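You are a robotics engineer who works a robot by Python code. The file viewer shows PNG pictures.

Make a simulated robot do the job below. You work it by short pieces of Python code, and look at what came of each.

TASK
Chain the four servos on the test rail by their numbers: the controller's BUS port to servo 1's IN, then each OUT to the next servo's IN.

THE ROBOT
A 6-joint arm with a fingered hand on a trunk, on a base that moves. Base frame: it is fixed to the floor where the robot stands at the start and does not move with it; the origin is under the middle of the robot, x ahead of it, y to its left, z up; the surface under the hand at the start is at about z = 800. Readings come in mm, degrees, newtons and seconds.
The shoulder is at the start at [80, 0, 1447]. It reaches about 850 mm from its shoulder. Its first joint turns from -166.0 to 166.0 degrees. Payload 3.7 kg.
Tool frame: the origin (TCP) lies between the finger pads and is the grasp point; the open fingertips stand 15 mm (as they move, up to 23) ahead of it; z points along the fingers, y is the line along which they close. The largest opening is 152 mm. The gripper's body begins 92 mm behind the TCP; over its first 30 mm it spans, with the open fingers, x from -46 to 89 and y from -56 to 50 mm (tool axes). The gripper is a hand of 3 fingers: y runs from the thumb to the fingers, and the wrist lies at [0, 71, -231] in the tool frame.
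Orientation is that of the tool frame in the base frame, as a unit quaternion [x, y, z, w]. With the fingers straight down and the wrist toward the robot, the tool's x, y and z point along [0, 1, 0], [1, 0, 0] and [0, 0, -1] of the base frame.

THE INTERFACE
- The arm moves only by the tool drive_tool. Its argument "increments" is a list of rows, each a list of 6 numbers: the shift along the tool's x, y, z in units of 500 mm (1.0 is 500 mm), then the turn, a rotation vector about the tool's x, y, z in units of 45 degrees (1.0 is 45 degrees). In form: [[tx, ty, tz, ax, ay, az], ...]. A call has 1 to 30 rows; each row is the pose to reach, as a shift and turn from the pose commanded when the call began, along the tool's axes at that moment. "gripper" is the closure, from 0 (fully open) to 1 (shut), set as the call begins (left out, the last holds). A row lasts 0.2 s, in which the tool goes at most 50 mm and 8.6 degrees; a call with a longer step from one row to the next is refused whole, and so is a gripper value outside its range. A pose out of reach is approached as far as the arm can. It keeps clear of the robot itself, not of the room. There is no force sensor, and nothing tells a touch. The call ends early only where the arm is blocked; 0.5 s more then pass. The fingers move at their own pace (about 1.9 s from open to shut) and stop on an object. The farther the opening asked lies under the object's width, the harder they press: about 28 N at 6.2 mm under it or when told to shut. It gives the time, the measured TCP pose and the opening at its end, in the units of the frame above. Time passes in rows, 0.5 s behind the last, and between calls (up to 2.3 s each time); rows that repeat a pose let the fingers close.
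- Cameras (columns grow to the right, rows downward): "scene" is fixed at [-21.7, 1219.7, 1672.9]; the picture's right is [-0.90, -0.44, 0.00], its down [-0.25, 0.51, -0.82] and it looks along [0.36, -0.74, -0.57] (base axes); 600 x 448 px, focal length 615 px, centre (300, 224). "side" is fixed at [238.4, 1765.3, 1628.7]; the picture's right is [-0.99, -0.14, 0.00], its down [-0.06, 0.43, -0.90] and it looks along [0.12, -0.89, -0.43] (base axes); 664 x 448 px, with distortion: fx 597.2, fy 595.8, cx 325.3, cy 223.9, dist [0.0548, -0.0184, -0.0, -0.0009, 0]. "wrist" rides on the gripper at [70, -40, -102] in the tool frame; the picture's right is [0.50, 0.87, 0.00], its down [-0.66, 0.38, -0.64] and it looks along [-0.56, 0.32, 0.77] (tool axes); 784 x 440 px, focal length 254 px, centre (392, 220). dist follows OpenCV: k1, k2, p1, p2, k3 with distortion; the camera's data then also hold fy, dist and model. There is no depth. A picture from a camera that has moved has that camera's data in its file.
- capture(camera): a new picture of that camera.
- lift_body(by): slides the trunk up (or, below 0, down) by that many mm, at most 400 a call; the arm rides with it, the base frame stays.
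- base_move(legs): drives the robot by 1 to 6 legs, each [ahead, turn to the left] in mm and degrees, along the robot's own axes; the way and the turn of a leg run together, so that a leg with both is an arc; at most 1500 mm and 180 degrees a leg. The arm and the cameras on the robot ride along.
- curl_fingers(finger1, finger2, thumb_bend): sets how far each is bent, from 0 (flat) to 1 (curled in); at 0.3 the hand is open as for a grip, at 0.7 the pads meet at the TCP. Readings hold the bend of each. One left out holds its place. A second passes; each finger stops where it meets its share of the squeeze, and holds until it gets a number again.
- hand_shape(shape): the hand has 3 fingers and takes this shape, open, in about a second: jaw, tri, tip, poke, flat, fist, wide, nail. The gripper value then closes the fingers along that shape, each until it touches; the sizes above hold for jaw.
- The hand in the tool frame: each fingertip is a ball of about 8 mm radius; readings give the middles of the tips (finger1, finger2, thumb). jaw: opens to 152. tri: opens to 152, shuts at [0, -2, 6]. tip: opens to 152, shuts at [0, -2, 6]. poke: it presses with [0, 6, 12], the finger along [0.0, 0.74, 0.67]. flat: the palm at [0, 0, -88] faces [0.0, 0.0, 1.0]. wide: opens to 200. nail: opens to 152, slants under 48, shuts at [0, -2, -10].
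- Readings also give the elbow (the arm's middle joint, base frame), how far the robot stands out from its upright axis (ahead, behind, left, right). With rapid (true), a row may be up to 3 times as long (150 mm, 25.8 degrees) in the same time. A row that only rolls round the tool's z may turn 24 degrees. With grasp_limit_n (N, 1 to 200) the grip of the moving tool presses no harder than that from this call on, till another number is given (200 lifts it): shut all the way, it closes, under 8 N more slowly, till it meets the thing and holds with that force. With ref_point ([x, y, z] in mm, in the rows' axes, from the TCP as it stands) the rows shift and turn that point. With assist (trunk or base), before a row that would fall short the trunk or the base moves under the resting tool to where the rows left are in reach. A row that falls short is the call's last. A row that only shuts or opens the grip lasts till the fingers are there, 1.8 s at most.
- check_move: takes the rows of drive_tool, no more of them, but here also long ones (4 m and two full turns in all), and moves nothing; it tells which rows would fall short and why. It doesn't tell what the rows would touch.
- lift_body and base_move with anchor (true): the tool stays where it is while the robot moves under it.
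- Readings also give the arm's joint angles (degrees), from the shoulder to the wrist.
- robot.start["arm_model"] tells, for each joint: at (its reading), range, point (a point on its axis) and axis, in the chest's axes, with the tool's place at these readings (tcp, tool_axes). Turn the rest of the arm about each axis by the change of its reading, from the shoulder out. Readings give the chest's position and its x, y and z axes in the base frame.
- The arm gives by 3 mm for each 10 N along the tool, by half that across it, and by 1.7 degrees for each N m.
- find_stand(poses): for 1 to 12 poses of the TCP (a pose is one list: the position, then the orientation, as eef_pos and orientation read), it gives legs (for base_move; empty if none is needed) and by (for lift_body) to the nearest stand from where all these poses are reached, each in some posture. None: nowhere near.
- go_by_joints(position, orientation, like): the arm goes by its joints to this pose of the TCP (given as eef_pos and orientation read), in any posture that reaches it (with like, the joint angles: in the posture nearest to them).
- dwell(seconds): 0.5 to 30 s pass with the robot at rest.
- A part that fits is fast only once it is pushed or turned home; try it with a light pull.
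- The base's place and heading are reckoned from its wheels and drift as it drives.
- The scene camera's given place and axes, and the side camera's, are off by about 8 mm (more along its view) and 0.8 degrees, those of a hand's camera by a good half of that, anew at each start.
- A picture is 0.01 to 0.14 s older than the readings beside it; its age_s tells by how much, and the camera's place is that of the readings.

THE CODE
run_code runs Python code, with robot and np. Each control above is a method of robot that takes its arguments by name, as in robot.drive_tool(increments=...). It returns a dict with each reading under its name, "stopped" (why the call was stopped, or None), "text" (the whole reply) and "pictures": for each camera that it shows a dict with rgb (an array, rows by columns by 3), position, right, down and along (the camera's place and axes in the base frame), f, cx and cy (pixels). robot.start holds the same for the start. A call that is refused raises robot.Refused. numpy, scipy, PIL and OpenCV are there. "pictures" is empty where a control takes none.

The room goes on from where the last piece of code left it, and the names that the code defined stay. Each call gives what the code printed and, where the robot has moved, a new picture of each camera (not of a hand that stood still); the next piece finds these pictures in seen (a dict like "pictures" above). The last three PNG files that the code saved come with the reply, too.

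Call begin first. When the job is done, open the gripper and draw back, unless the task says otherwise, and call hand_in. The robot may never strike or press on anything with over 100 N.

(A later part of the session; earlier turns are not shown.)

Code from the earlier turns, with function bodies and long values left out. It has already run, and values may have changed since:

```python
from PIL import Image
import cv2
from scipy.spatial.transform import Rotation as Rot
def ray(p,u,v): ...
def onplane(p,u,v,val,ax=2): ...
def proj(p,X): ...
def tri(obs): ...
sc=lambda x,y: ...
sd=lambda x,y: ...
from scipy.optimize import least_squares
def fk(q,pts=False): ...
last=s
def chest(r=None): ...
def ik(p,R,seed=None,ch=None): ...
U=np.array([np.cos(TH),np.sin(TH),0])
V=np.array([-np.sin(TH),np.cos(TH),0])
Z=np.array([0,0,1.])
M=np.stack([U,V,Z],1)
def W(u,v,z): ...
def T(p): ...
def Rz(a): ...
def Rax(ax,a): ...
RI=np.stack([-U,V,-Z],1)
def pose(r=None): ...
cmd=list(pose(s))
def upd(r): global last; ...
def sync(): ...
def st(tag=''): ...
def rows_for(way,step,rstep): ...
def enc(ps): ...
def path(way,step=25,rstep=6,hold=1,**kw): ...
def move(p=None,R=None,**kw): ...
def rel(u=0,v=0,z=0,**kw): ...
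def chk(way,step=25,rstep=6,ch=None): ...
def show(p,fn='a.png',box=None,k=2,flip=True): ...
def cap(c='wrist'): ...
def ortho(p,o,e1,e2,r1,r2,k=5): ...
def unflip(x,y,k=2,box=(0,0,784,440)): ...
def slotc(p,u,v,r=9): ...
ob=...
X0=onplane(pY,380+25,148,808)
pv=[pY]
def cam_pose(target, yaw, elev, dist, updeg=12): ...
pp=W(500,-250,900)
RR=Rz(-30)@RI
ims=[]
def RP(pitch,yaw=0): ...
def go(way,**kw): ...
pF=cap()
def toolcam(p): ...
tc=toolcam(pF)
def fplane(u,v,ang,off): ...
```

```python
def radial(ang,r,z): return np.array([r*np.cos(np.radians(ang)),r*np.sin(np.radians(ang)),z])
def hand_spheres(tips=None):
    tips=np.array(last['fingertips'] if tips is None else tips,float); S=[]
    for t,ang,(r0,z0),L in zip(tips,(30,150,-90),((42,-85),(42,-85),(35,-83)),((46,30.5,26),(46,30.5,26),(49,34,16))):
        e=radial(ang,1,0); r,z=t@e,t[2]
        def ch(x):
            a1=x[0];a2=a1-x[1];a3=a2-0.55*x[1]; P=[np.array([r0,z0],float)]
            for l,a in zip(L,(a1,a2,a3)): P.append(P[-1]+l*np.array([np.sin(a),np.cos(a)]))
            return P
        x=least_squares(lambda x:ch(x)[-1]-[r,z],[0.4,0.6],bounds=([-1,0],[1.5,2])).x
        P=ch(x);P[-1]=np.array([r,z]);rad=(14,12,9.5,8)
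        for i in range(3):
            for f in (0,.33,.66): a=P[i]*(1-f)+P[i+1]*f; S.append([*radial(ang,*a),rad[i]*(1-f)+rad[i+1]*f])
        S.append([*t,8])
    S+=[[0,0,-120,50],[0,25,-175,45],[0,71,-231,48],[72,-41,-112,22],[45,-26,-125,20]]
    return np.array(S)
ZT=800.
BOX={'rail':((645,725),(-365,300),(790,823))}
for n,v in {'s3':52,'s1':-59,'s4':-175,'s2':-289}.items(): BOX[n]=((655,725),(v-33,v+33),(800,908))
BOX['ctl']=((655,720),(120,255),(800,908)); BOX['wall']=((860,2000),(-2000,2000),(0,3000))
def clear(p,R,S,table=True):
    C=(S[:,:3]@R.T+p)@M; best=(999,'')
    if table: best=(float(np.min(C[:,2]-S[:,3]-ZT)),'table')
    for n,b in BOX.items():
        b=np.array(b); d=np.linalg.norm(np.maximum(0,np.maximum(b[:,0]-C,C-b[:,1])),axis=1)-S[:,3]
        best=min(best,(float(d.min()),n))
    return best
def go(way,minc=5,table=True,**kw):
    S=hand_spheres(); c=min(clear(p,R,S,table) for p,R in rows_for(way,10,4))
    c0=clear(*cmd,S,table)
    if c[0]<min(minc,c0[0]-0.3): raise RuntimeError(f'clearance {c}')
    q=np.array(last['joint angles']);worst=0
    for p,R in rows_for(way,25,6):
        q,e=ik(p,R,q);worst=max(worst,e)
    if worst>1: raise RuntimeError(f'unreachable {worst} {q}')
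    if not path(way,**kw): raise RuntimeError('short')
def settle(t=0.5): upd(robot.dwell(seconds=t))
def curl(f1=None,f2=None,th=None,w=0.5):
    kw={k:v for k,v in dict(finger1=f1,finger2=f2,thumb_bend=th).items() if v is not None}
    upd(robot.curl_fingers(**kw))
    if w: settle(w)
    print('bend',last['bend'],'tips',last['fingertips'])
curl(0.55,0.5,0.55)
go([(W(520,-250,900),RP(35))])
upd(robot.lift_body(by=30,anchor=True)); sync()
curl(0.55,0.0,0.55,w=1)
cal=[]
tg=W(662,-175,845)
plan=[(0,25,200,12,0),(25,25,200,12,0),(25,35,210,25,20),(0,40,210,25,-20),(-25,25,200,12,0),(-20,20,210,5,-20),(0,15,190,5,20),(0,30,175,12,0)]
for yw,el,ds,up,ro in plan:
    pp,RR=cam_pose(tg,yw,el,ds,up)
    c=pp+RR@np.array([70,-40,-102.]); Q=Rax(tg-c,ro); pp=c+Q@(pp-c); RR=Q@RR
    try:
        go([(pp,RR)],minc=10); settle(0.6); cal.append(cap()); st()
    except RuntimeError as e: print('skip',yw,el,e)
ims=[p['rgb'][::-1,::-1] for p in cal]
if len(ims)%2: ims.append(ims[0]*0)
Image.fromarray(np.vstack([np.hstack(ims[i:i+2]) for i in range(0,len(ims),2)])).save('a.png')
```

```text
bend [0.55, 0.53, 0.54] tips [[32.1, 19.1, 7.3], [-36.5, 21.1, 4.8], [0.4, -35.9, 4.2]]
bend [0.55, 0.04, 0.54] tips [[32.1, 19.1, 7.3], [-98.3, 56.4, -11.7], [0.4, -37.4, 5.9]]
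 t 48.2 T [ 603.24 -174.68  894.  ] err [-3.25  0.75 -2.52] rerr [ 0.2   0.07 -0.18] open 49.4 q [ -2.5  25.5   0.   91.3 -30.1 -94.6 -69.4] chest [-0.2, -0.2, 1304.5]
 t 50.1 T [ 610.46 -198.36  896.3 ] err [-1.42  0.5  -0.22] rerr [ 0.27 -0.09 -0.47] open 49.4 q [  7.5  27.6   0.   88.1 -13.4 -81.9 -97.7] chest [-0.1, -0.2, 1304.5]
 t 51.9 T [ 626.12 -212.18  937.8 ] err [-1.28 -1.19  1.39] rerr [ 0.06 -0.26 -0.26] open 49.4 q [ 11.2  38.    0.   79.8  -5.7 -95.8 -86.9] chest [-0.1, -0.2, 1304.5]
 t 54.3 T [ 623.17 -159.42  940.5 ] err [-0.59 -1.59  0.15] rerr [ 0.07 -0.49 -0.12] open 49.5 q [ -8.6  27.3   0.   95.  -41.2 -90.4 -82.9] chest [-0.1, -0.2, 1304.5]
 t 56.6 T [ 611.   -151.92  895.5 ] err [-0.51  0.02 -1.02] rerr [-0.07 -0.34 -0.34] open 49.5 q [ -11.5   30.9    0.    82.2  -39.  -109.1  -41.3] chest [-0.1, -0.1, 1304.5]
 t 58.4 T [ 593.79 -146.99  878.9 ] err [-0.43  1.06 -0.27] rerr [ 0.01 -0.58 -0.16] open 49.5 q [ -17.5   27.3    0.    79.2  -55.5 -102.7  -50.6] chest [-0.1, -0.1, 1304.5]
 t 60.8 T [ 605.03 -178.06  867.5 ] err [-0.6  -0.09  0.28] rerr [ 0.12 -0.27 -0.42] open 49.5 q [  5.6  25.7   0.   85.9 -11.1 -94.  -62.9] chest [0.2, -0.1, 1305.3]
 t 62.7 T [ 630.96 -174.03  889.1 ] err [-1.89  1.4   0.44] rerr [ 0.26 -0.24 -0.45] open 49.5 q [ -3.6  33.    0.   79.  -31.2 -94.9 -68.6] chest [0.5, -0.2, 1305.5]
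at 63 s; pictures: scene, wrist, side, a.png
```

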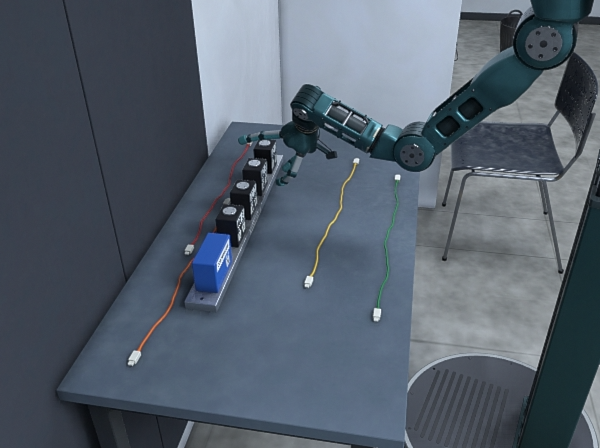

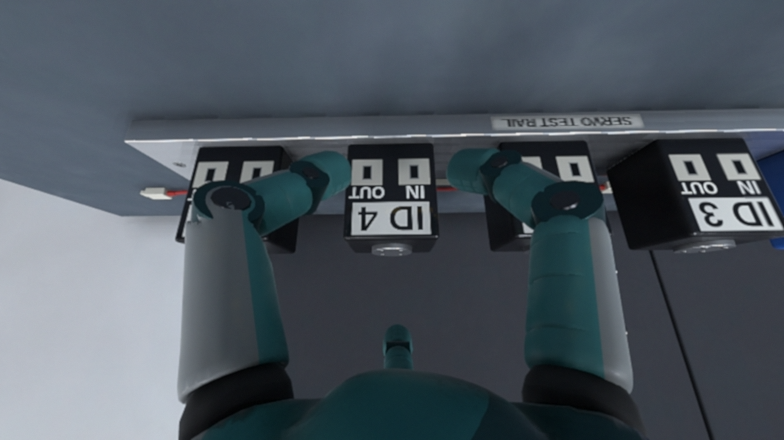

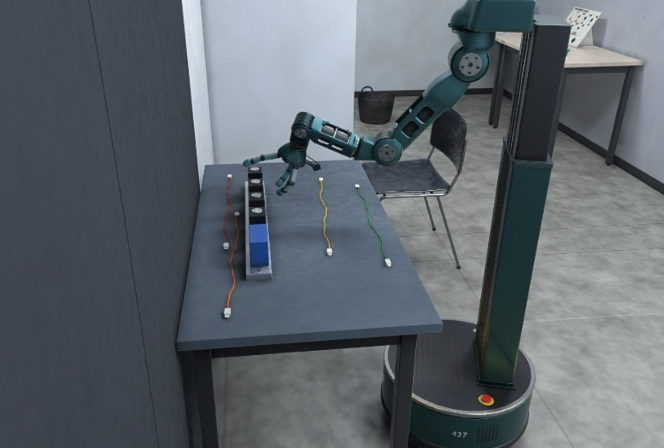

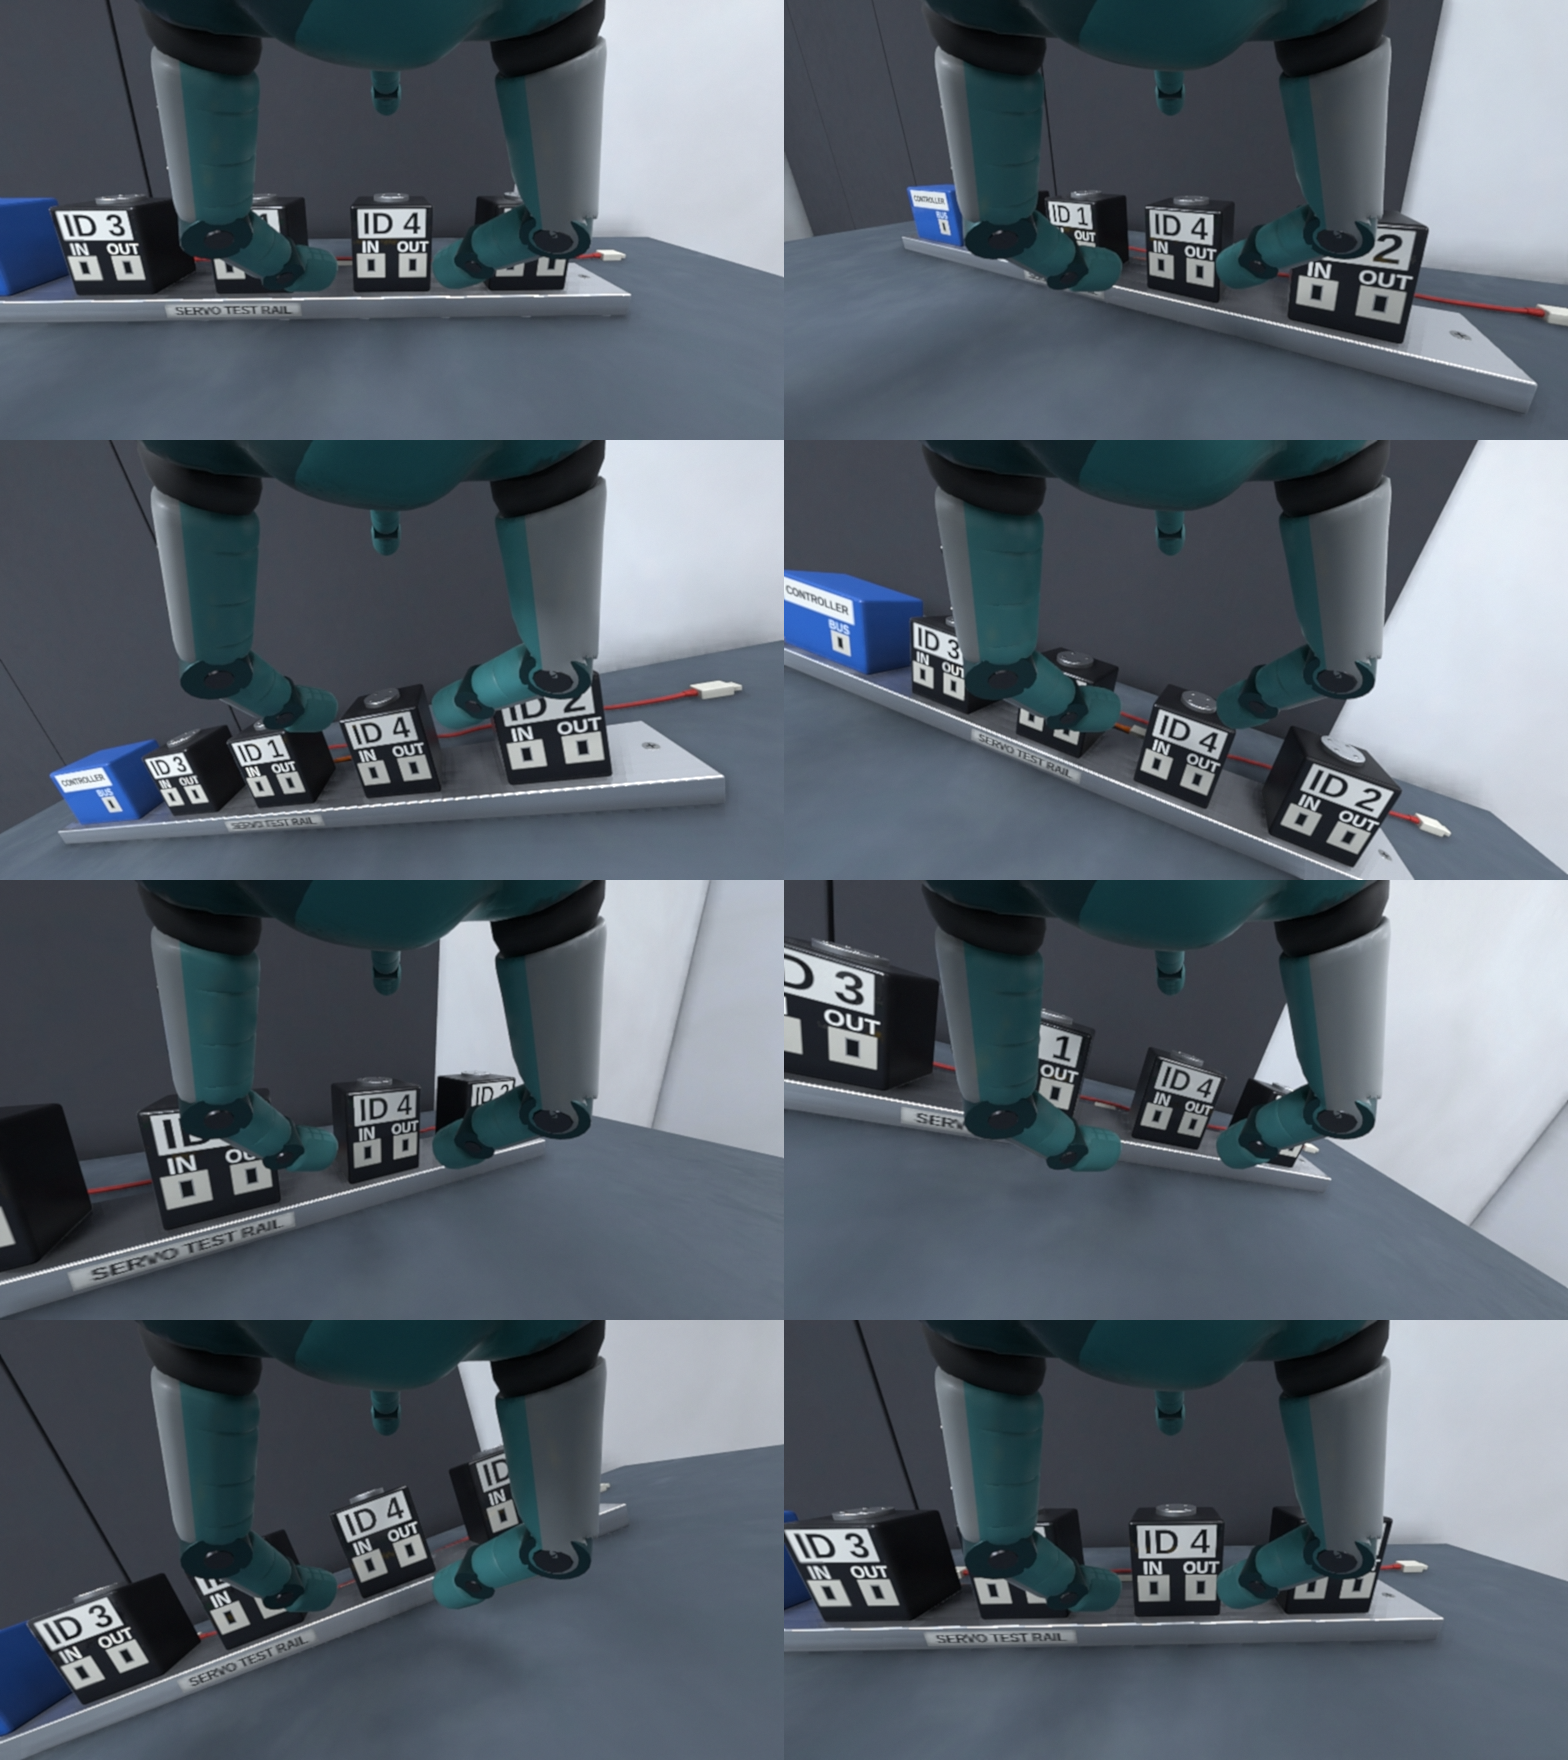

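```python
man={0:{'3in':(85,268),'3out':(128,267),'4in':(371,265),'4out':(413,265)},
1:{'bus':(944,227),'4in':(1160,266),'4out':(1201,272),'2in':(1316,293),'2out':(1382,303)},
2:{'bus':(112,803),'3in':(170,797),'3out':(193,794),'1in':(257,787),'1out':(288,783),'4in':(373,772),'4out':(414,767),'2in':(525,753),'2out':(583,747)},
3:{'bus':(840,642),'3in':(924,674),'3out':(954,685),'4in':(1156,763),'4out':(1197,779),'2in':(1300,819),'2out':(1349,838)},
4:{'1in':(186,1188),'1out':(252,1175),'4in':(368,1152),'4out':(405,1145)},
5:{'3out':(853,1047),'4in':(1157,1116),'4out':(1193,1125)},
6:{'3in':(82,1673),'3out':(127,1656),'1in':(231,1618),'4in':(369,1565),'4out':(409,1549),'2in':(502,1515)},
7:{'3in':(827,1592),'3out':(875,1592),'4in':(1153,1587),'4out':(1200,1587)}}
OB=[]
for i,d in man.items():
    for n,(x,y) in d.items():
        u,v=784-(x-784*(i%2)),440-(y-440*(i//2))
        OB.append((cal[i],n,*slotc(cal[i],u,v)))
for n,o in ob.items():
    for p,u,v in o: OB.append((p,n,*slotc(p,u,v)))
CX=np.zeros(7)
def fix(p,x=None):
    x=CX if x is None else x
    Rc=np.stack([p['right'],p['down'],p['along']],1); uu,_,vv=np.linalg.svd(Rc); Rc=uu@vv
    q=dict(p); q['position']=p['position']+Rc@x[:3]; R2=Rc@Rot.from_rotvec(np.radians(x[3:6])).as_matrix()
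    q['right'],q['down'],q['along']=R2.T; q['f']=p['f']*(1+x[6]/100); return q
names=['bus','3in','3out','1in','1out','4in','4out','2in','2out']
def res(x):
    X={n:x[7+3*i:10+3*i] for i,n in enumerate(names)}
    return np.r_[np.concatenate([proj(fix(p,x[:7]),X[n])[0]-[u,v] for p,n,u,v in OB]),x[:3]/20,x[3:6]/2,x[6]*5]
x0=np.r_[np.zeros(7),np.concatenate([W(660,v,845) for v in (160,68,35,-42,-76,-158,-192,-272,-305)])]
r=least_squares(res,x0,loss='soft_l1',f_scale=0.5)
CX=r.x[:7]; print(CX, 'rms',np.sqrt(np.mean(r.fun[:-7]**2)), np.abs(r.fun[:-7]).max())
print('sd',np.sqrt(np.diag(np.linalg.inv(r.jac.T@r.jac)))[:10]*0.3)
PORT={n:r.x[7+3*i:10+3*i] for i,n in enumerate(names)}
for n in names: print(n,T(PORT[n]))
tc=toolcam(fix(pF)); print(proj(tc,[[20.5,11.9,5.5],[18.1,-10.9,-47.4],[-0.5,-17.4,-0.4]]))
```

```text
[-2.86 -0.98 -4.37 -0.15  0.08  0.39 -0.  ] rms 0.7326803838527393 2.4354427846107
sd [0.43 0.42 0.32 0.06 0.1  0.06 0.06 0.79 2.98 1.03]
bus [663.12 163.6  847.12]
3in [662.93  64.37 847.18]
3out [666.44  35.26 845.13]
1in [665.36 -47.62 845.84]
1out [666.   -81.03 845.47]
4in [ 666.61 -160.78  845.34]
4out [ 667.65 -194.57  844.84]
2in [ 667.71 -274.65  845.  ]
2out [ 666.84 -307.69  845.15]
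[[434.24 189.09]
 [395.69 253.91]
 [364.07 202.  ]]
at 63 s; pictures: none, as the robot has not moved
```

```python
VW=[]; 
for p,*_ in OB:
    if not any(p is q for q in VW): VW.append(p)
vi=[[i for i,q in enumerate(VW) if q is p][0] for p,*_ in OB]
def res2(x):
    X={n:x[7+3*i:10+3*i] for i,n in enumerate(names)}; D=x[34:].reshape(-1,6)
    F=[fix(p,x[:7]+np.r_[D[i],0]) for i,p in enumerate(VW)]
    zz=np.array([X[n][2] for n in names[1:]])
    return np.r_[np.concatenate([proj(F[i],X[n])[0]-[u,v] for i,(p,n,u,v) in zip(vi,OB)])/0.15,x[:3]/5,x[3:6]/0.5,x[6]/0.5,(D/[.5,.5,.5,.12,.12,.12]).ravel()]
r=least_squares(res2,np.r_[r.x[:34],np.zeros(6*len(VW))],loss='soft_l1',f_scale=2)
print(r.x[:7],'rms px',np.sqrt(np.mean(r.fun[:2*len(OB)]**2))*.15); print(r.x[34:].reshape(-1,6))
print('sd',np.sqrt(np.diag(np.linalg.inv(r.jac.T@r.jac)))[:7])
CX=r.x[:7]; PORT={n:r.x[7+3*i:10+3*i] for i,n in enumerate(names)}
for n in names: print(n,T(PORT[n]))
F=[fix(p,r.x[:7]+np.r_[r.x[34:].reshape(-1,6)[i],0]) for i,p in enumerate(VW)]
ims=[ortho(F[1],PORT['2out'],-V,-Z,(-55,25),(-70,50),k=8),ortho(F[7],PORT['4out'],-V,-Z,(-55,25),(-70,50),k=8),ortho(F[3],PORT['bus'],-V,-Z,(-40,40),(-70,50),k=8)]
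Image.fromarray(np.hstack(ims)).save('a.png')
```

```text
[-2.97  1.21 -4.32  0.18 -0.13  0.38 -0.17] rms px 0.02477093419901801
[[-0.02  0.16  0.14 -0.04 -0.01 -0.06]
 [-0.73 -0.3  -0.72  0.07 -0.02 -0.01]
 [ 0.35  0.19  1.03 -0.13  0.02  0.03]
 [ 0.44 -0.21  0.6   0.02 -0.01  0.06]
 [ 0.22 -0.04 -0.07  0.04  0.04  0.06]
 [-0.76  0.14 -0.05 -0.02 -0.14  0.04]
 [-0.42 -0.14 -0.71  0.09  0.05 -0.01]
 [ 0.26  0.12  0.25 -0.03 -0.01 -0.06]
 [ 0.01  0.24 -0.24 -0.04 -0.   -0.05]
 [ 0.36 -0.31 -0.12  0.07  0.08  0.03]
 [ 0.02  0.15 -0.03 -0.03 -0.03 -0.  ]]
sd [0.98 0.81 1.35 0.13 0.24 0.22 0.35]
bus [665.44 164.89 847.1 ]
3in [665.94  66.96 846.86]
3out [666.21  33.19 846.71]
1in [666.85 -47.33 846.36]
1out [667.13 -81.09 846.22]
4in [ 667.73 -161.53  845.91]
4out [ 667.95 -195.32  845.8 ]
2in [ 668.49 -275.68  845.49]
2out [ 668.64 -309.33  845.43]
at 63 s; pictures: a.png
```

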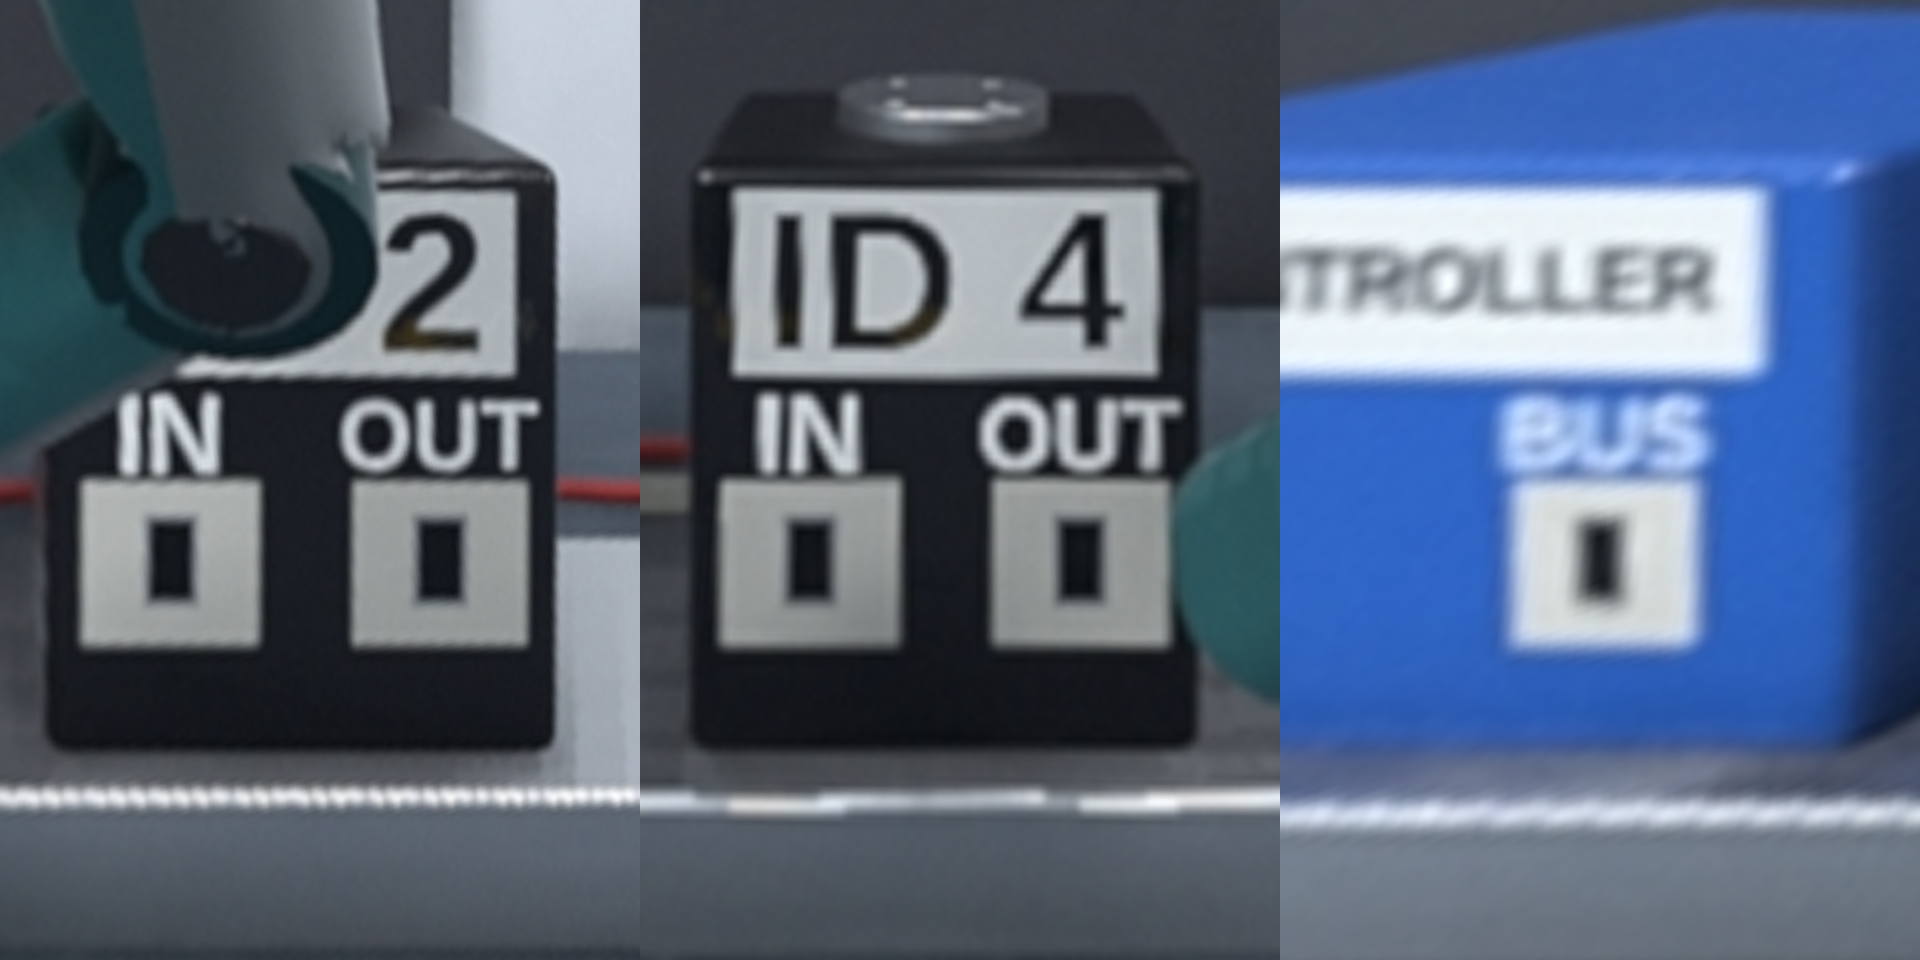

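```python
PV={'3in':0,'3out':-34,'1in':-115,'1out':-149,'4in':-230,'4out':-264,'2in':-345,'2out':-379}
def ports_from(y):
    Vv=Rz(y[3])@V
    d={n:y[:3]+Vv*PV[n] for n in PV}; d['bus']=y[:3]+Vv*y[4]+Rz(y[3])@U*y[5]; return d
def res3(x):
    X=ports_from(x[7:13]); D=x[13:].reshape(-1,6)
    F=[fix(p,x[:7]+np.r_[D[i],0]) for i,p in enumerate(VW)]
    return np.r_[np.concatenate([proj(F[i],X[n])[0]-[u,v] for i,(p,n,u,v) in zip(vi,OB)])/0.06,x[:3]/4,x[3:6]/0.4,x[6]/0.5,(D/[.5,.5,.5,.08,.08,.08]).ravel()]
r3=least_squares(res3,np.r_[CX,PORT['3in'],0.4,98.5,0,np.zeros(6*len(VW))],loss='soft_l1',f_scale=2)
print(r3.x[:13],'rms px',np.sqrt(np.mean(r3.fun[:2*len(OB)]**2))*.06); print(r3.x[13:].reshape(-1,6).std(0))
print('sd',np.sqrt(np.diag(np.linalg.inv(r3.jac.T@r3.jac)))[:13])
CX=r3.x[:7]; PORT=ports_from(r3.x[7:13]); PV['bus']=r3.x[11]
for n in names: print(n,T(PORT[n]))
# plug corners by hand
pk=[{'rl':(188,105),'rr':(108,203),'fl':(368,218),'fr':(298,328),'frb':(298,362),'nl':(424,290),'nr':(378,362)},
    {'rl':(790,123),'rr':(683,168),'fl':(897,262),'fr':(780,318),'frb':(778,378),'nl':(915,348),'nr':(836,384)},
    {'rl':(1196,153),'rr':(1176,240),'fl':(1413,161),'fr':(1410,246),'frb':(1410,324),'nl':(1488,197),'nr':(1490,256)}]
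pts={}
for k in pk[0]:
    o=[]
    for i,p in enumerate(pv):
        u,v=proj(p,X0)[0]; x,y=pk[i][k]; o.append((fix(p),int(u)+45-(x-540*i)/6,int(v)+40-y/6))
    X,e=tri(o); pts[k]=X; print(k,T(X),e)
```

```text
[ -2.84   1.2   -5.4    0.27  -0.08   0.12  -0.03 625.36 238.79 845.04   0.56  97.98   0.02] rms px 0.02344684432092323
[0.53 0.33 0.59 0.04 0.03 0.03]
sd [0.82 0.78 0.99 0.08 0.17 0.05 0.22 1.12 0.6  0.85 0.17 0.18 0.08]
bus [664.91 166.77 845.04]
3in [665.85  68.8  845.04]
3out [666.19  34.8  845.04]
1in [666.98 -46.19 845.04]
1out [667.32 -80.19 845.04]
4in [ 668.11 -161.19  845.04]
4out [ 668.45 -195.19  845.04]
2in [ 669.25 -276.18  845.04]
2out [ 669.58 -310.18  845.04]
rl [ 459.45 -388.21  809.  ] [0.41, 0.59, 0.98]
rr [ 446.25 -387.33  808.09] [0.3, 0.92, 1.13]
fl [ 458.15 -411.74  809.03] [0.58, 0.6, 0.76]
fr [ 444.99 -411.18  808.36] [0.51, 0.86, 1.17]
frb [ 444.76 -411.03  799.41] [0.45, 0.48, 0.69]
nl [ 455.16 -419.81  806.6 ] [0.48, 0.63, 0.86]
nr [ 446.59 -419.26  806.14] [0.38, 0.63, 0.83]
at 63 s; pictures: none, as the robot has not moved
```

```python
TH=np.radians(15.56)
U=np.array([np.cos(TH),np.sin(TH),0]);V=np.array([-np.sin(TH),np.cos(TH),0]);M=np.stack([U,V,Z],1);RI=np.stack([-U,V,-Z],1)
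for n in names: print(n,T(PORT[n]))
def setbox():
    u0=T(PORT['3in'])[0]; v=lambda n:T(PORT[n])[1]
    BOX.clear(); BOX['rail']=((u0-10,u0+62),(v('2out')-70,v('bus')+150),(790,822))
    for k in '3142': BOX['s'+k]=((u0,u0+52),(v(k+'out')-15,v(k+'in')+15),(800,900))
    BOX['ctl']=((u0,u0+55),(v('bus')-35,v('bus')+95),(800,898)); BOX['wall']=((u0+200,2000),(-2000,2000),(0,3000))
setbox()
from scipy.ndimage import map_coordinates, gaussian_filter, binary_dilation
# plug frame: x axis toward nose, y wide, z thin; origin body centre
PB=[(np.array([0,0,0.]),np.array([12,7,5.]),0.8),(np.array([15.,0,0]),np.array([5,4.9,2.45]),0.5)]
def hits(o,X,c,h):
    d=X-o; 
    with np.errstate(divide='ignore',invalid='ignore'):
        t1=(c-h-o)/d;t2=(c+h-o)/d
    tn=np.minimum(t1,t2).max(-1);tf=np.maximum(t1,t2).min(-1)
    return (tn<tf)&(tn<0.997)
def plug_edges(cam,p,R,PB=PB):
    o=R.T@(cam['position']-p); E=[]
    for bi,(c,h,rho) in enumerate(PB):
        for ax in range(3):
            j,k=[i for i in range(3) if i!=ax]
            for sj in (-1,1):
                for sk in (-1,1):
                    if bi==1 and ax!=0 and sj<0: continue
                    vj=(o[j]-c[j])*sj>h[j]; vk=(o[k]-c[k])*sk>h[k]
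                    if not(vj or vk): continue
                    m=c.copy(); m[j]+=sj*(h[j]-rho); m[k]+=sk*(h[k]-rho); e=np.eye(3)[ax]
                    bis=np.zeros(3);bis[j]=sj;bis[k]=sk;bis/=2**.5
                    if vj and vk: n=bis
                    else:
                        n=np.cross(e,m-o);n/=np.linalg.norm(n); n*=np.sign(n@bis)
                    m=m+rho*n; lo,hi=-h[ax]+1.2,h[ax]-1.2
                    if bi==1 and ax==0: lo=-2.5
                    ns=max(1,int(round((hi-lo)/3)))
                    for i in range(ns):
                        t=lo+(hi-lo)*(i+np.linspace(0.1,0.9,5))/ns; X=m+t[:,None]*e
                        oc,oh,_=PB[1-bi]
                        if hits(o,X,oc,oh+0.3).any(): continue
                        E.append((X,e,not(vj and vk),bi))
    return E
def fit_plug(cams,p,R,mode='free',prior=None,it=6,rng=3.0,dbg=None,PB=PB):
    if isinstance(cams,dict): cams=[cams]
    G=[]
    for cam in cams:
        im=cam['rgb'].astype(float); g=im.min(2); sat=(im.max(2)-im.min(2))/(im.max(2)+1)
        G.append((g,sat))
    p0,R0_=p.copy(),R.copy()
    def app(x,p,R):
        if mode=='table': return p+np.array([x[0],x[1],0]),Rz(x[2])@R
        return p+R@x[:3],R@Rot.from_rotvec(np.radians(x[3:])).as_matrix()
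    for k in range(it):
        rr=max(1.3,rng*0.7**k); ms=[]
        for cam,(g,sat) in zip(cams,G):
            for X,e,sil,bi in plug_edges(cam,p,R,PB):
                uv=proj(cam,X@R.T+p); t=uv[-1]-uv[0]
                if np.linalg.norm(t)<0.4: continue
                t/=np.linalg.norm(t); n=np.array([-t[1],t[0]])
                cen=proj(cam,R@PB[bi][0]+p)[0]
                if n@(uv[2]-cen)<0:n=-n
                ss=np.arange(-rr-1,rr+1.01,0.2); P=uv[:,None,:]+ss[None,:,None]*n-0.5
                pr=map_coordinates(g,[P[...,1],P[...,0]],order=1,mode='nearest').mean(0)
                sa=map_coordinates(sat,[P[...,1],P[...,0]],order=1,mode='nearest').mean(0)
                d=np.gradient(gaussian_filter(pr,2.0))*5; d=-d if sil else np.abs(d)
                i=5+int(np.argmax(d[5:-5]))
                if i in(5,len(d)-6) or d[i]<(9 if sil else 6): continue
                if sa[max(0,i-7):i+8].max()>0.38: continue
                off=ss[i]+0.2*0.5*(d[i-1]-d[i+1])/(d[i-1]-2*d[i]+d[i+1]-1e-9)
                ms.append((cam,X[2],uv[2]+off*n,n,(1 if sil else 0.35)*min(1,d[i]/25)))
        def f(x):
            a,B=app(x,p,R)
            o=[(proj(c,B@X+a)[0]-q)@n*w/0.2 for c,X,q,n,w in ms]
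            pr=prior or (20,20,20,20,20,20)
            return np.r_[o,np.r_[R0_.T@(a-p0),np.degrees(Rot.from_matrix(R0_.T@B).as_rotvec())]/pr]
        r=least_squares(f,np.zeros(3 if mode=='table' else 6),loss='soft_l1',f_scale=1.5,diff_step=None,max_nfev=15)
        p,R=app(r.x,p,R)
    info=dict(n=len(ms),rms=round(float(np.sqrt(np.mean(r.fun[:-6]**2))*0.2),2) if ms else 9,sd=np.sqrt(np.diag(np.linalg.inv(r.jac.T@r.jac+1e-9*np.eye(len(r.x))))))
    return p,R,info
def overlay(cam,p,R,r=45,k=10,extra=None,draw=True):
    u,v=proj(cam,p)[0]; x0,y0=int(u)-r,int(v)-r
    im=np.array(Image.fromarray(cam['rgb']).crop((x0,y0,x0+2*r,y0+2*r)).resize((2*r*k,2*r*k),Image.BICUBIC))
    if draw:
      for X,e,sil,bi in plug_edges(cam,p,R):
        uv=(proj(cam,X@R.T+p)-[x0,y0])*k
        cv2.line(im,tuple(np.round(uv[0]).astype(int)),tuple(np.round(uv[-1]).astype(int)),(255,0,0) if sil else (0,0,255),1)
    for L in (extra or []):
        uv=np.round((proj(cam,L)-[x0,y0])*k).astype(np.int32); cv2.polylines(im,[uv],True,(255,0,255),1)
    return im[::-1,::-1]
def Rflat(yaw): return M@Rz(yaw)
def Rstand(yaw): return M@Rz(yaw)@Rax([1,0,0],90)
def desc(p,R):
    a=M.T@R[:,0]; yaw=np.degrees(np.arctan2(a[1],a[0])); pit=np.degrees(np.arcsin(a[2]))
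    l=np.cross(Z,R[:,0]);l/=np.linalg.norm(l); up=np.cross(R[:,0],l)
    return T(p),np.array([yaw,pit,np.degrees(np.arctan2(R[:,1]@up,R[:,1]@l))])
def save(ims,fn='a.png'): Image.fromarray(np.hstack(ims)).save(fn)
pc=(pts['rl']+pts['rr']+pts['fl']+pts['fr'])/4-[0,0,4.5]
ims=[]
for c in pv:
    c=fix(c); a,B,info=fit_plug(c,pc,Rflat(-93)); print(desc(a,B),info); ims.append(overlay(c,a,B,r=32))
save(ims)
def look(target,yaw,pitch=35,h=35,back=0):
    # hand over target, pinch point h above it
    R=RP(pitch,yaw); return np.array(target)+Z*h-Rz(yaw)@U*back-R@PINCH,R
PINCH=np.array([6.5,-3.75,6])
Y1=np.array([425,268,805.]); print(T(Y1))
go([(W(540,-100,930),RP(35,20)),look(Y1,90,h=45)]); settle(); st(); c=fix(cap())
```

```text
bus [666.5  160.26 845.04]
3in [666.49  62.29 845.04]
3out [666.5   28.29 845.04]
1in [666.5  -52.71 845.04]
1out [666.5  -86.71 845.04]
4in [ 666.51 -167.71  845.04]
4out [ 666.51 -201.71  845.04]
2in [ 666.51 -282.71  845.04]
2out [ 666.52 -316.71  845.04]
(array([ 448.34, -403.46,  802.47]), array([-93.55,  -1.86,   0.78])) {'n': 41, 'rms': 0.19, 'sd': array([0.13, 0.16, 0.5 , 0.83, 1.22, 0.45])}
(array([ 448.26, -404.1 ,  803.48]), array([-94.55,   1.11,   0.46])) {'n': 36, 'rms': 0.18, 'sd': array([0.59, 0.26, 0.59, 1.19, 0.73, 0.37])}
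(array([ 447.94, -403.32,  805.22]), array([-94.07,  -0.27,  -3.78])) {'n': 39, 'rms': 0.11, 'sd': array([0.06, 0.41, 0.29, 0.77, 0.77, 1.01])}
[481.31 144.17 805.  ]
 t 67.4 T [481.36 146.96 858.4 ] err [ 0.05  0.08 -0.82] rerr [-0.07 -0.25 -0.2 ] open 49.5 q [ -26.4   11.     0.   106.5    3.7  -81.8 -127.6] chest [0.6, -0.1, 1305.5]
at 67 s; pictures: scene, wrist, side, a.png
```

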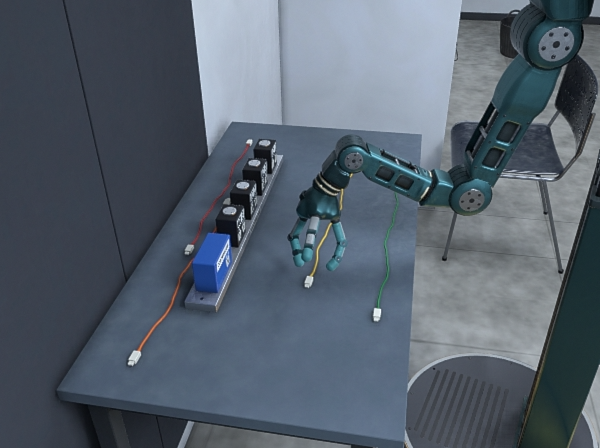

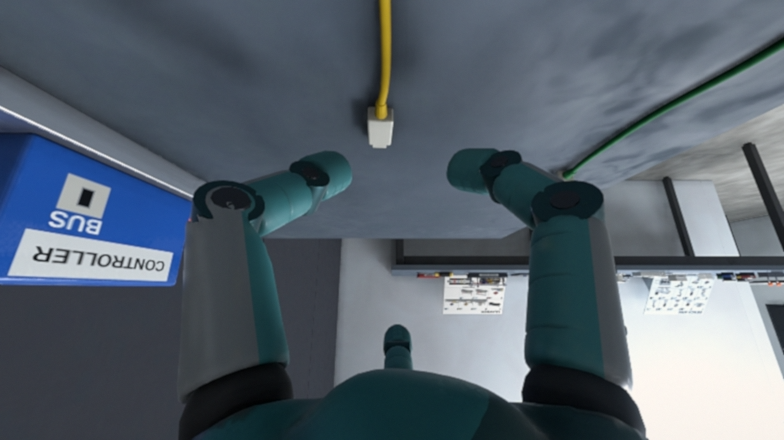

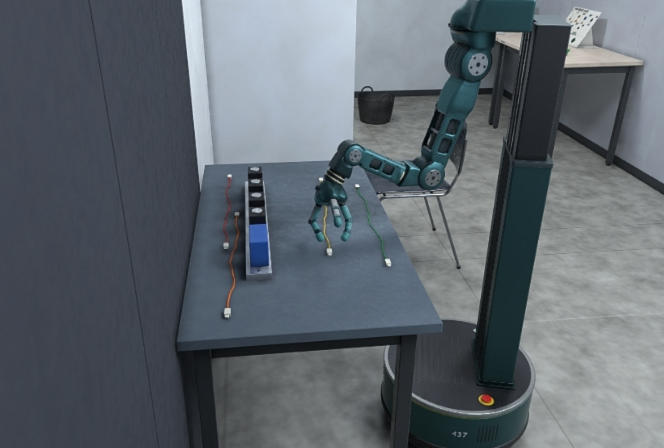

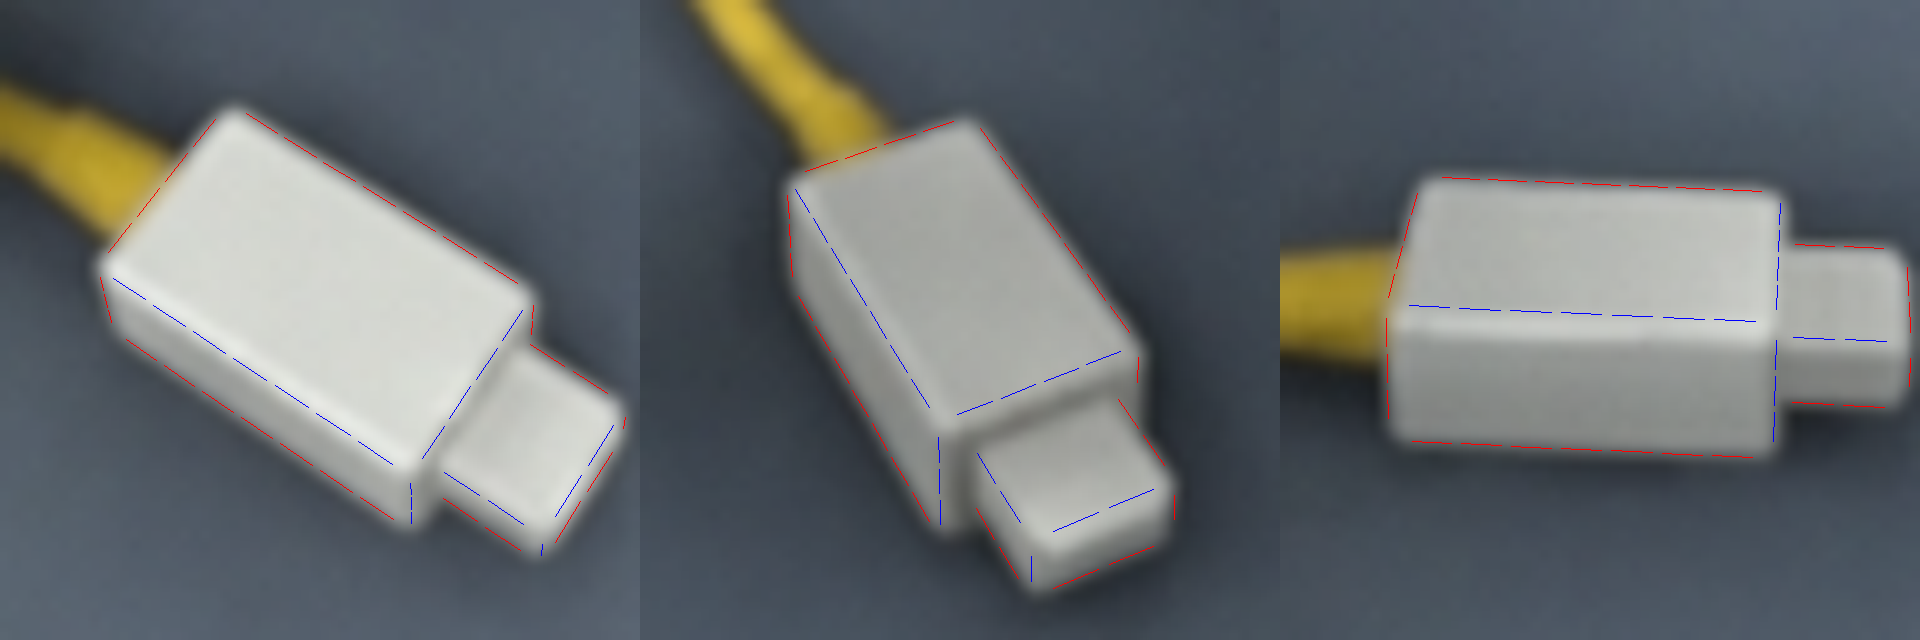

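```python
ZT=798.8
def sil_mask(cam,p,R,x0,y0,n,k=3):
    m=np.zeros((n*k,n*k),np.uint8)
    for c,h,rho in PB:
        C=np.array([[i,j,l] for i in(-1,1) for j in(-1,1) for l in(-1,1)])*(h-0.2)+c
        uv=(proj(cam,C@R.T+p)-[x0,y0])*k-0.5
        cv2.fillConvexPoly(m,cv2.convexHull(np.round(uv*16).astype(np.int32)),1,shift=4)
    return m>0
def find_plug(cam,X,yaws=None,states=('flat','stand'),n=110,th=None):
    u,v=proj(cam,X)[0]; x0,y0=int(u)-n//2,int(v)-n//2; k=3
    im=np.array(Image.fromarray(cam['rgb']).crop((x0,y0,x0+n,y0+n)).resize((n*k,n*k),Image.BICUBIC)).astype(float)
    g=im.min(2); warm=im[...,0]-im[...,2]; sat=(im.max(2)-g)/(im.max(2)+1)
    m=((warm>-4)&(sat<0.22)&(g>(th or 70))).astype(np.uint8); m=cv2.morphologyEx(m,cv2.MORPH_OPEN,np.ones((5,5)))
    nn,lab,stt,cen=cv2.connectedComponentsWithStats(m)
    cand=[i for i in range(1,nn) if stt[i,4]>500]
    i=min(cand,key=lambda i:np.hypot(*(cen[i]-n*k/2))); m=lab==i; cu=(cen[i]+.5)/k+[x0,y0]
    best=[]
    for s_ in states:
        z=ZT+(5 if s_=='flat' else 7); b=(0,)
        for yw in (yaws if yaws is not None else range(0,360,6)):
            R=(Rflat if s_=='flat' else Rstand)(yw); p=onplane(cam,*cu,z)
            for _ in range(2):
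                mm=sil_mask(cam,p,R,x0,y0,n); 
                if not mm.any(): break
                ys,xs=np.nonzero(mm); p=p+onplane(cam,*cu,z)-onplane(cam,(xs.mean()+.5)/k+x0,(ys.mean()+.5)/k+y0,z)
            mm=sil_mask(cam,p,R,x0,y0,n); iou=(mm&m).sum()/(mm|m).sum()
            if iou>b[0]: b=(iou,s_,p,R)
        best.append(b)
    best.sort(key=lambda b:-b[0]); iou,s_,p,R=best[0]
    p,R,info=fit_plug(cam,p,R,'table',rng=2)
    print(s_,[(b[1],round(b[0],2)) for b in best],*desc(p,R),info['n'],info['rms'])
    return p,R,s_
pl,Rl,s_=find_plug(c,onplane(c,380,128,804)); save([overlay(c,pl,Rl)])
def tipsW(r=None):
    p,R=pose(r); return np.array((r or last)['fingertips'])@R.T+p
def hand_R(yaw,pitch,tips=None,roll=0):
    t=np.array(last['fingertips'] if tips is None else tips); e=t[0]-t[2]; e/=np.linalg.norm(e)
    z=np.array([0,0,1.]); z=z-e*(e@z); z/=np.linalg.norm(z)
    zw=Rax(V,-pitch)@-Z
    return Rz(yaw)@Rax(U,roll)@np.stack([V,zw,np.cross(V,zw)],1)@np.stack([e,z,np.cross(e,z)],0)
def mid(tips=None):
    t=np.array(last['fingertips'] if tips is None else tips); return (t[0]+t[2])/2
def hp(X,R,pt=None): return np.array(X)-R@(mid() if pt is None else pt),R
curl(0.6,0.0,0.6,w=1)
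yaw=desc(pl,Rl)[1][0]
Rg=hand_R(yaw,30)
go([hp([pl[0],pl[1],ZT+16],Rg)],minc=2); settle(); print(tipsW()@M, T(pl))
for i in range(11):
    rel(z=-1,hold=2); print(i,'cmd',round(cmd[0][2],1),'z',last['eef_pos'][2],(tipsW()@M)[[0,2],2],last['fingertips'][0],last['fingertips'][2])
    if last['eef_pos'][2]-cmd[0][2]>1.2: break
c=fix(cap()); show(c,'b.png',box=(280,100,520,260),k=6)
```

```text
flat [('flat', np.float64(0.7)), ('stand', np.float64(0.62))] [491.25 153.85 803.8 ] [86.63  0.    0.  ] 24 0.34
bend [0.6, 0.04, 0.59] tips [[24.1, 13.8, 6.2], [-98.3, 56.4, -11.7], [-0.5, -26.8, 6.0]]
[[467.71 155.31 812.75]
 [500.16 254.12 892.12]
 [515.1  152.6  812.94]] [491.25 153.85 803.8 ]
0 cmd 825.8 z 824.3 [812.15 812.34] [24.1, 13.8, 6.2] [-0.5, -26.8, 6.0]
1 cmd 824.8 z 824.2 [812.09 812.28] [24.1, 13.8, 6.2] [-0.5, -26.8, 6.0]
2 cmd 823.8 z 822.4 [810.25 810.44] [24.1, 13.8, 6.2] [-0.5, -26.8, 6.0]
3 cmd 822.8 z 823.8 [812.22 811.07] [23.1, 12.5, 5.6] [0.5, -26.3, 6.6]
4 cmd 821.8 z 822.4 [810.81 810.39] [23.1, 12.5, 5.6] [-0.5, -23.9, 7.0]
5 cmd 820.8 z 823.1 [810.76 810.77] [24.2, 13.8, 6.2] [0.5, -21.3, 7.8]
at 76 s; pictures: scene, wrist, side, a.png, b.png
```

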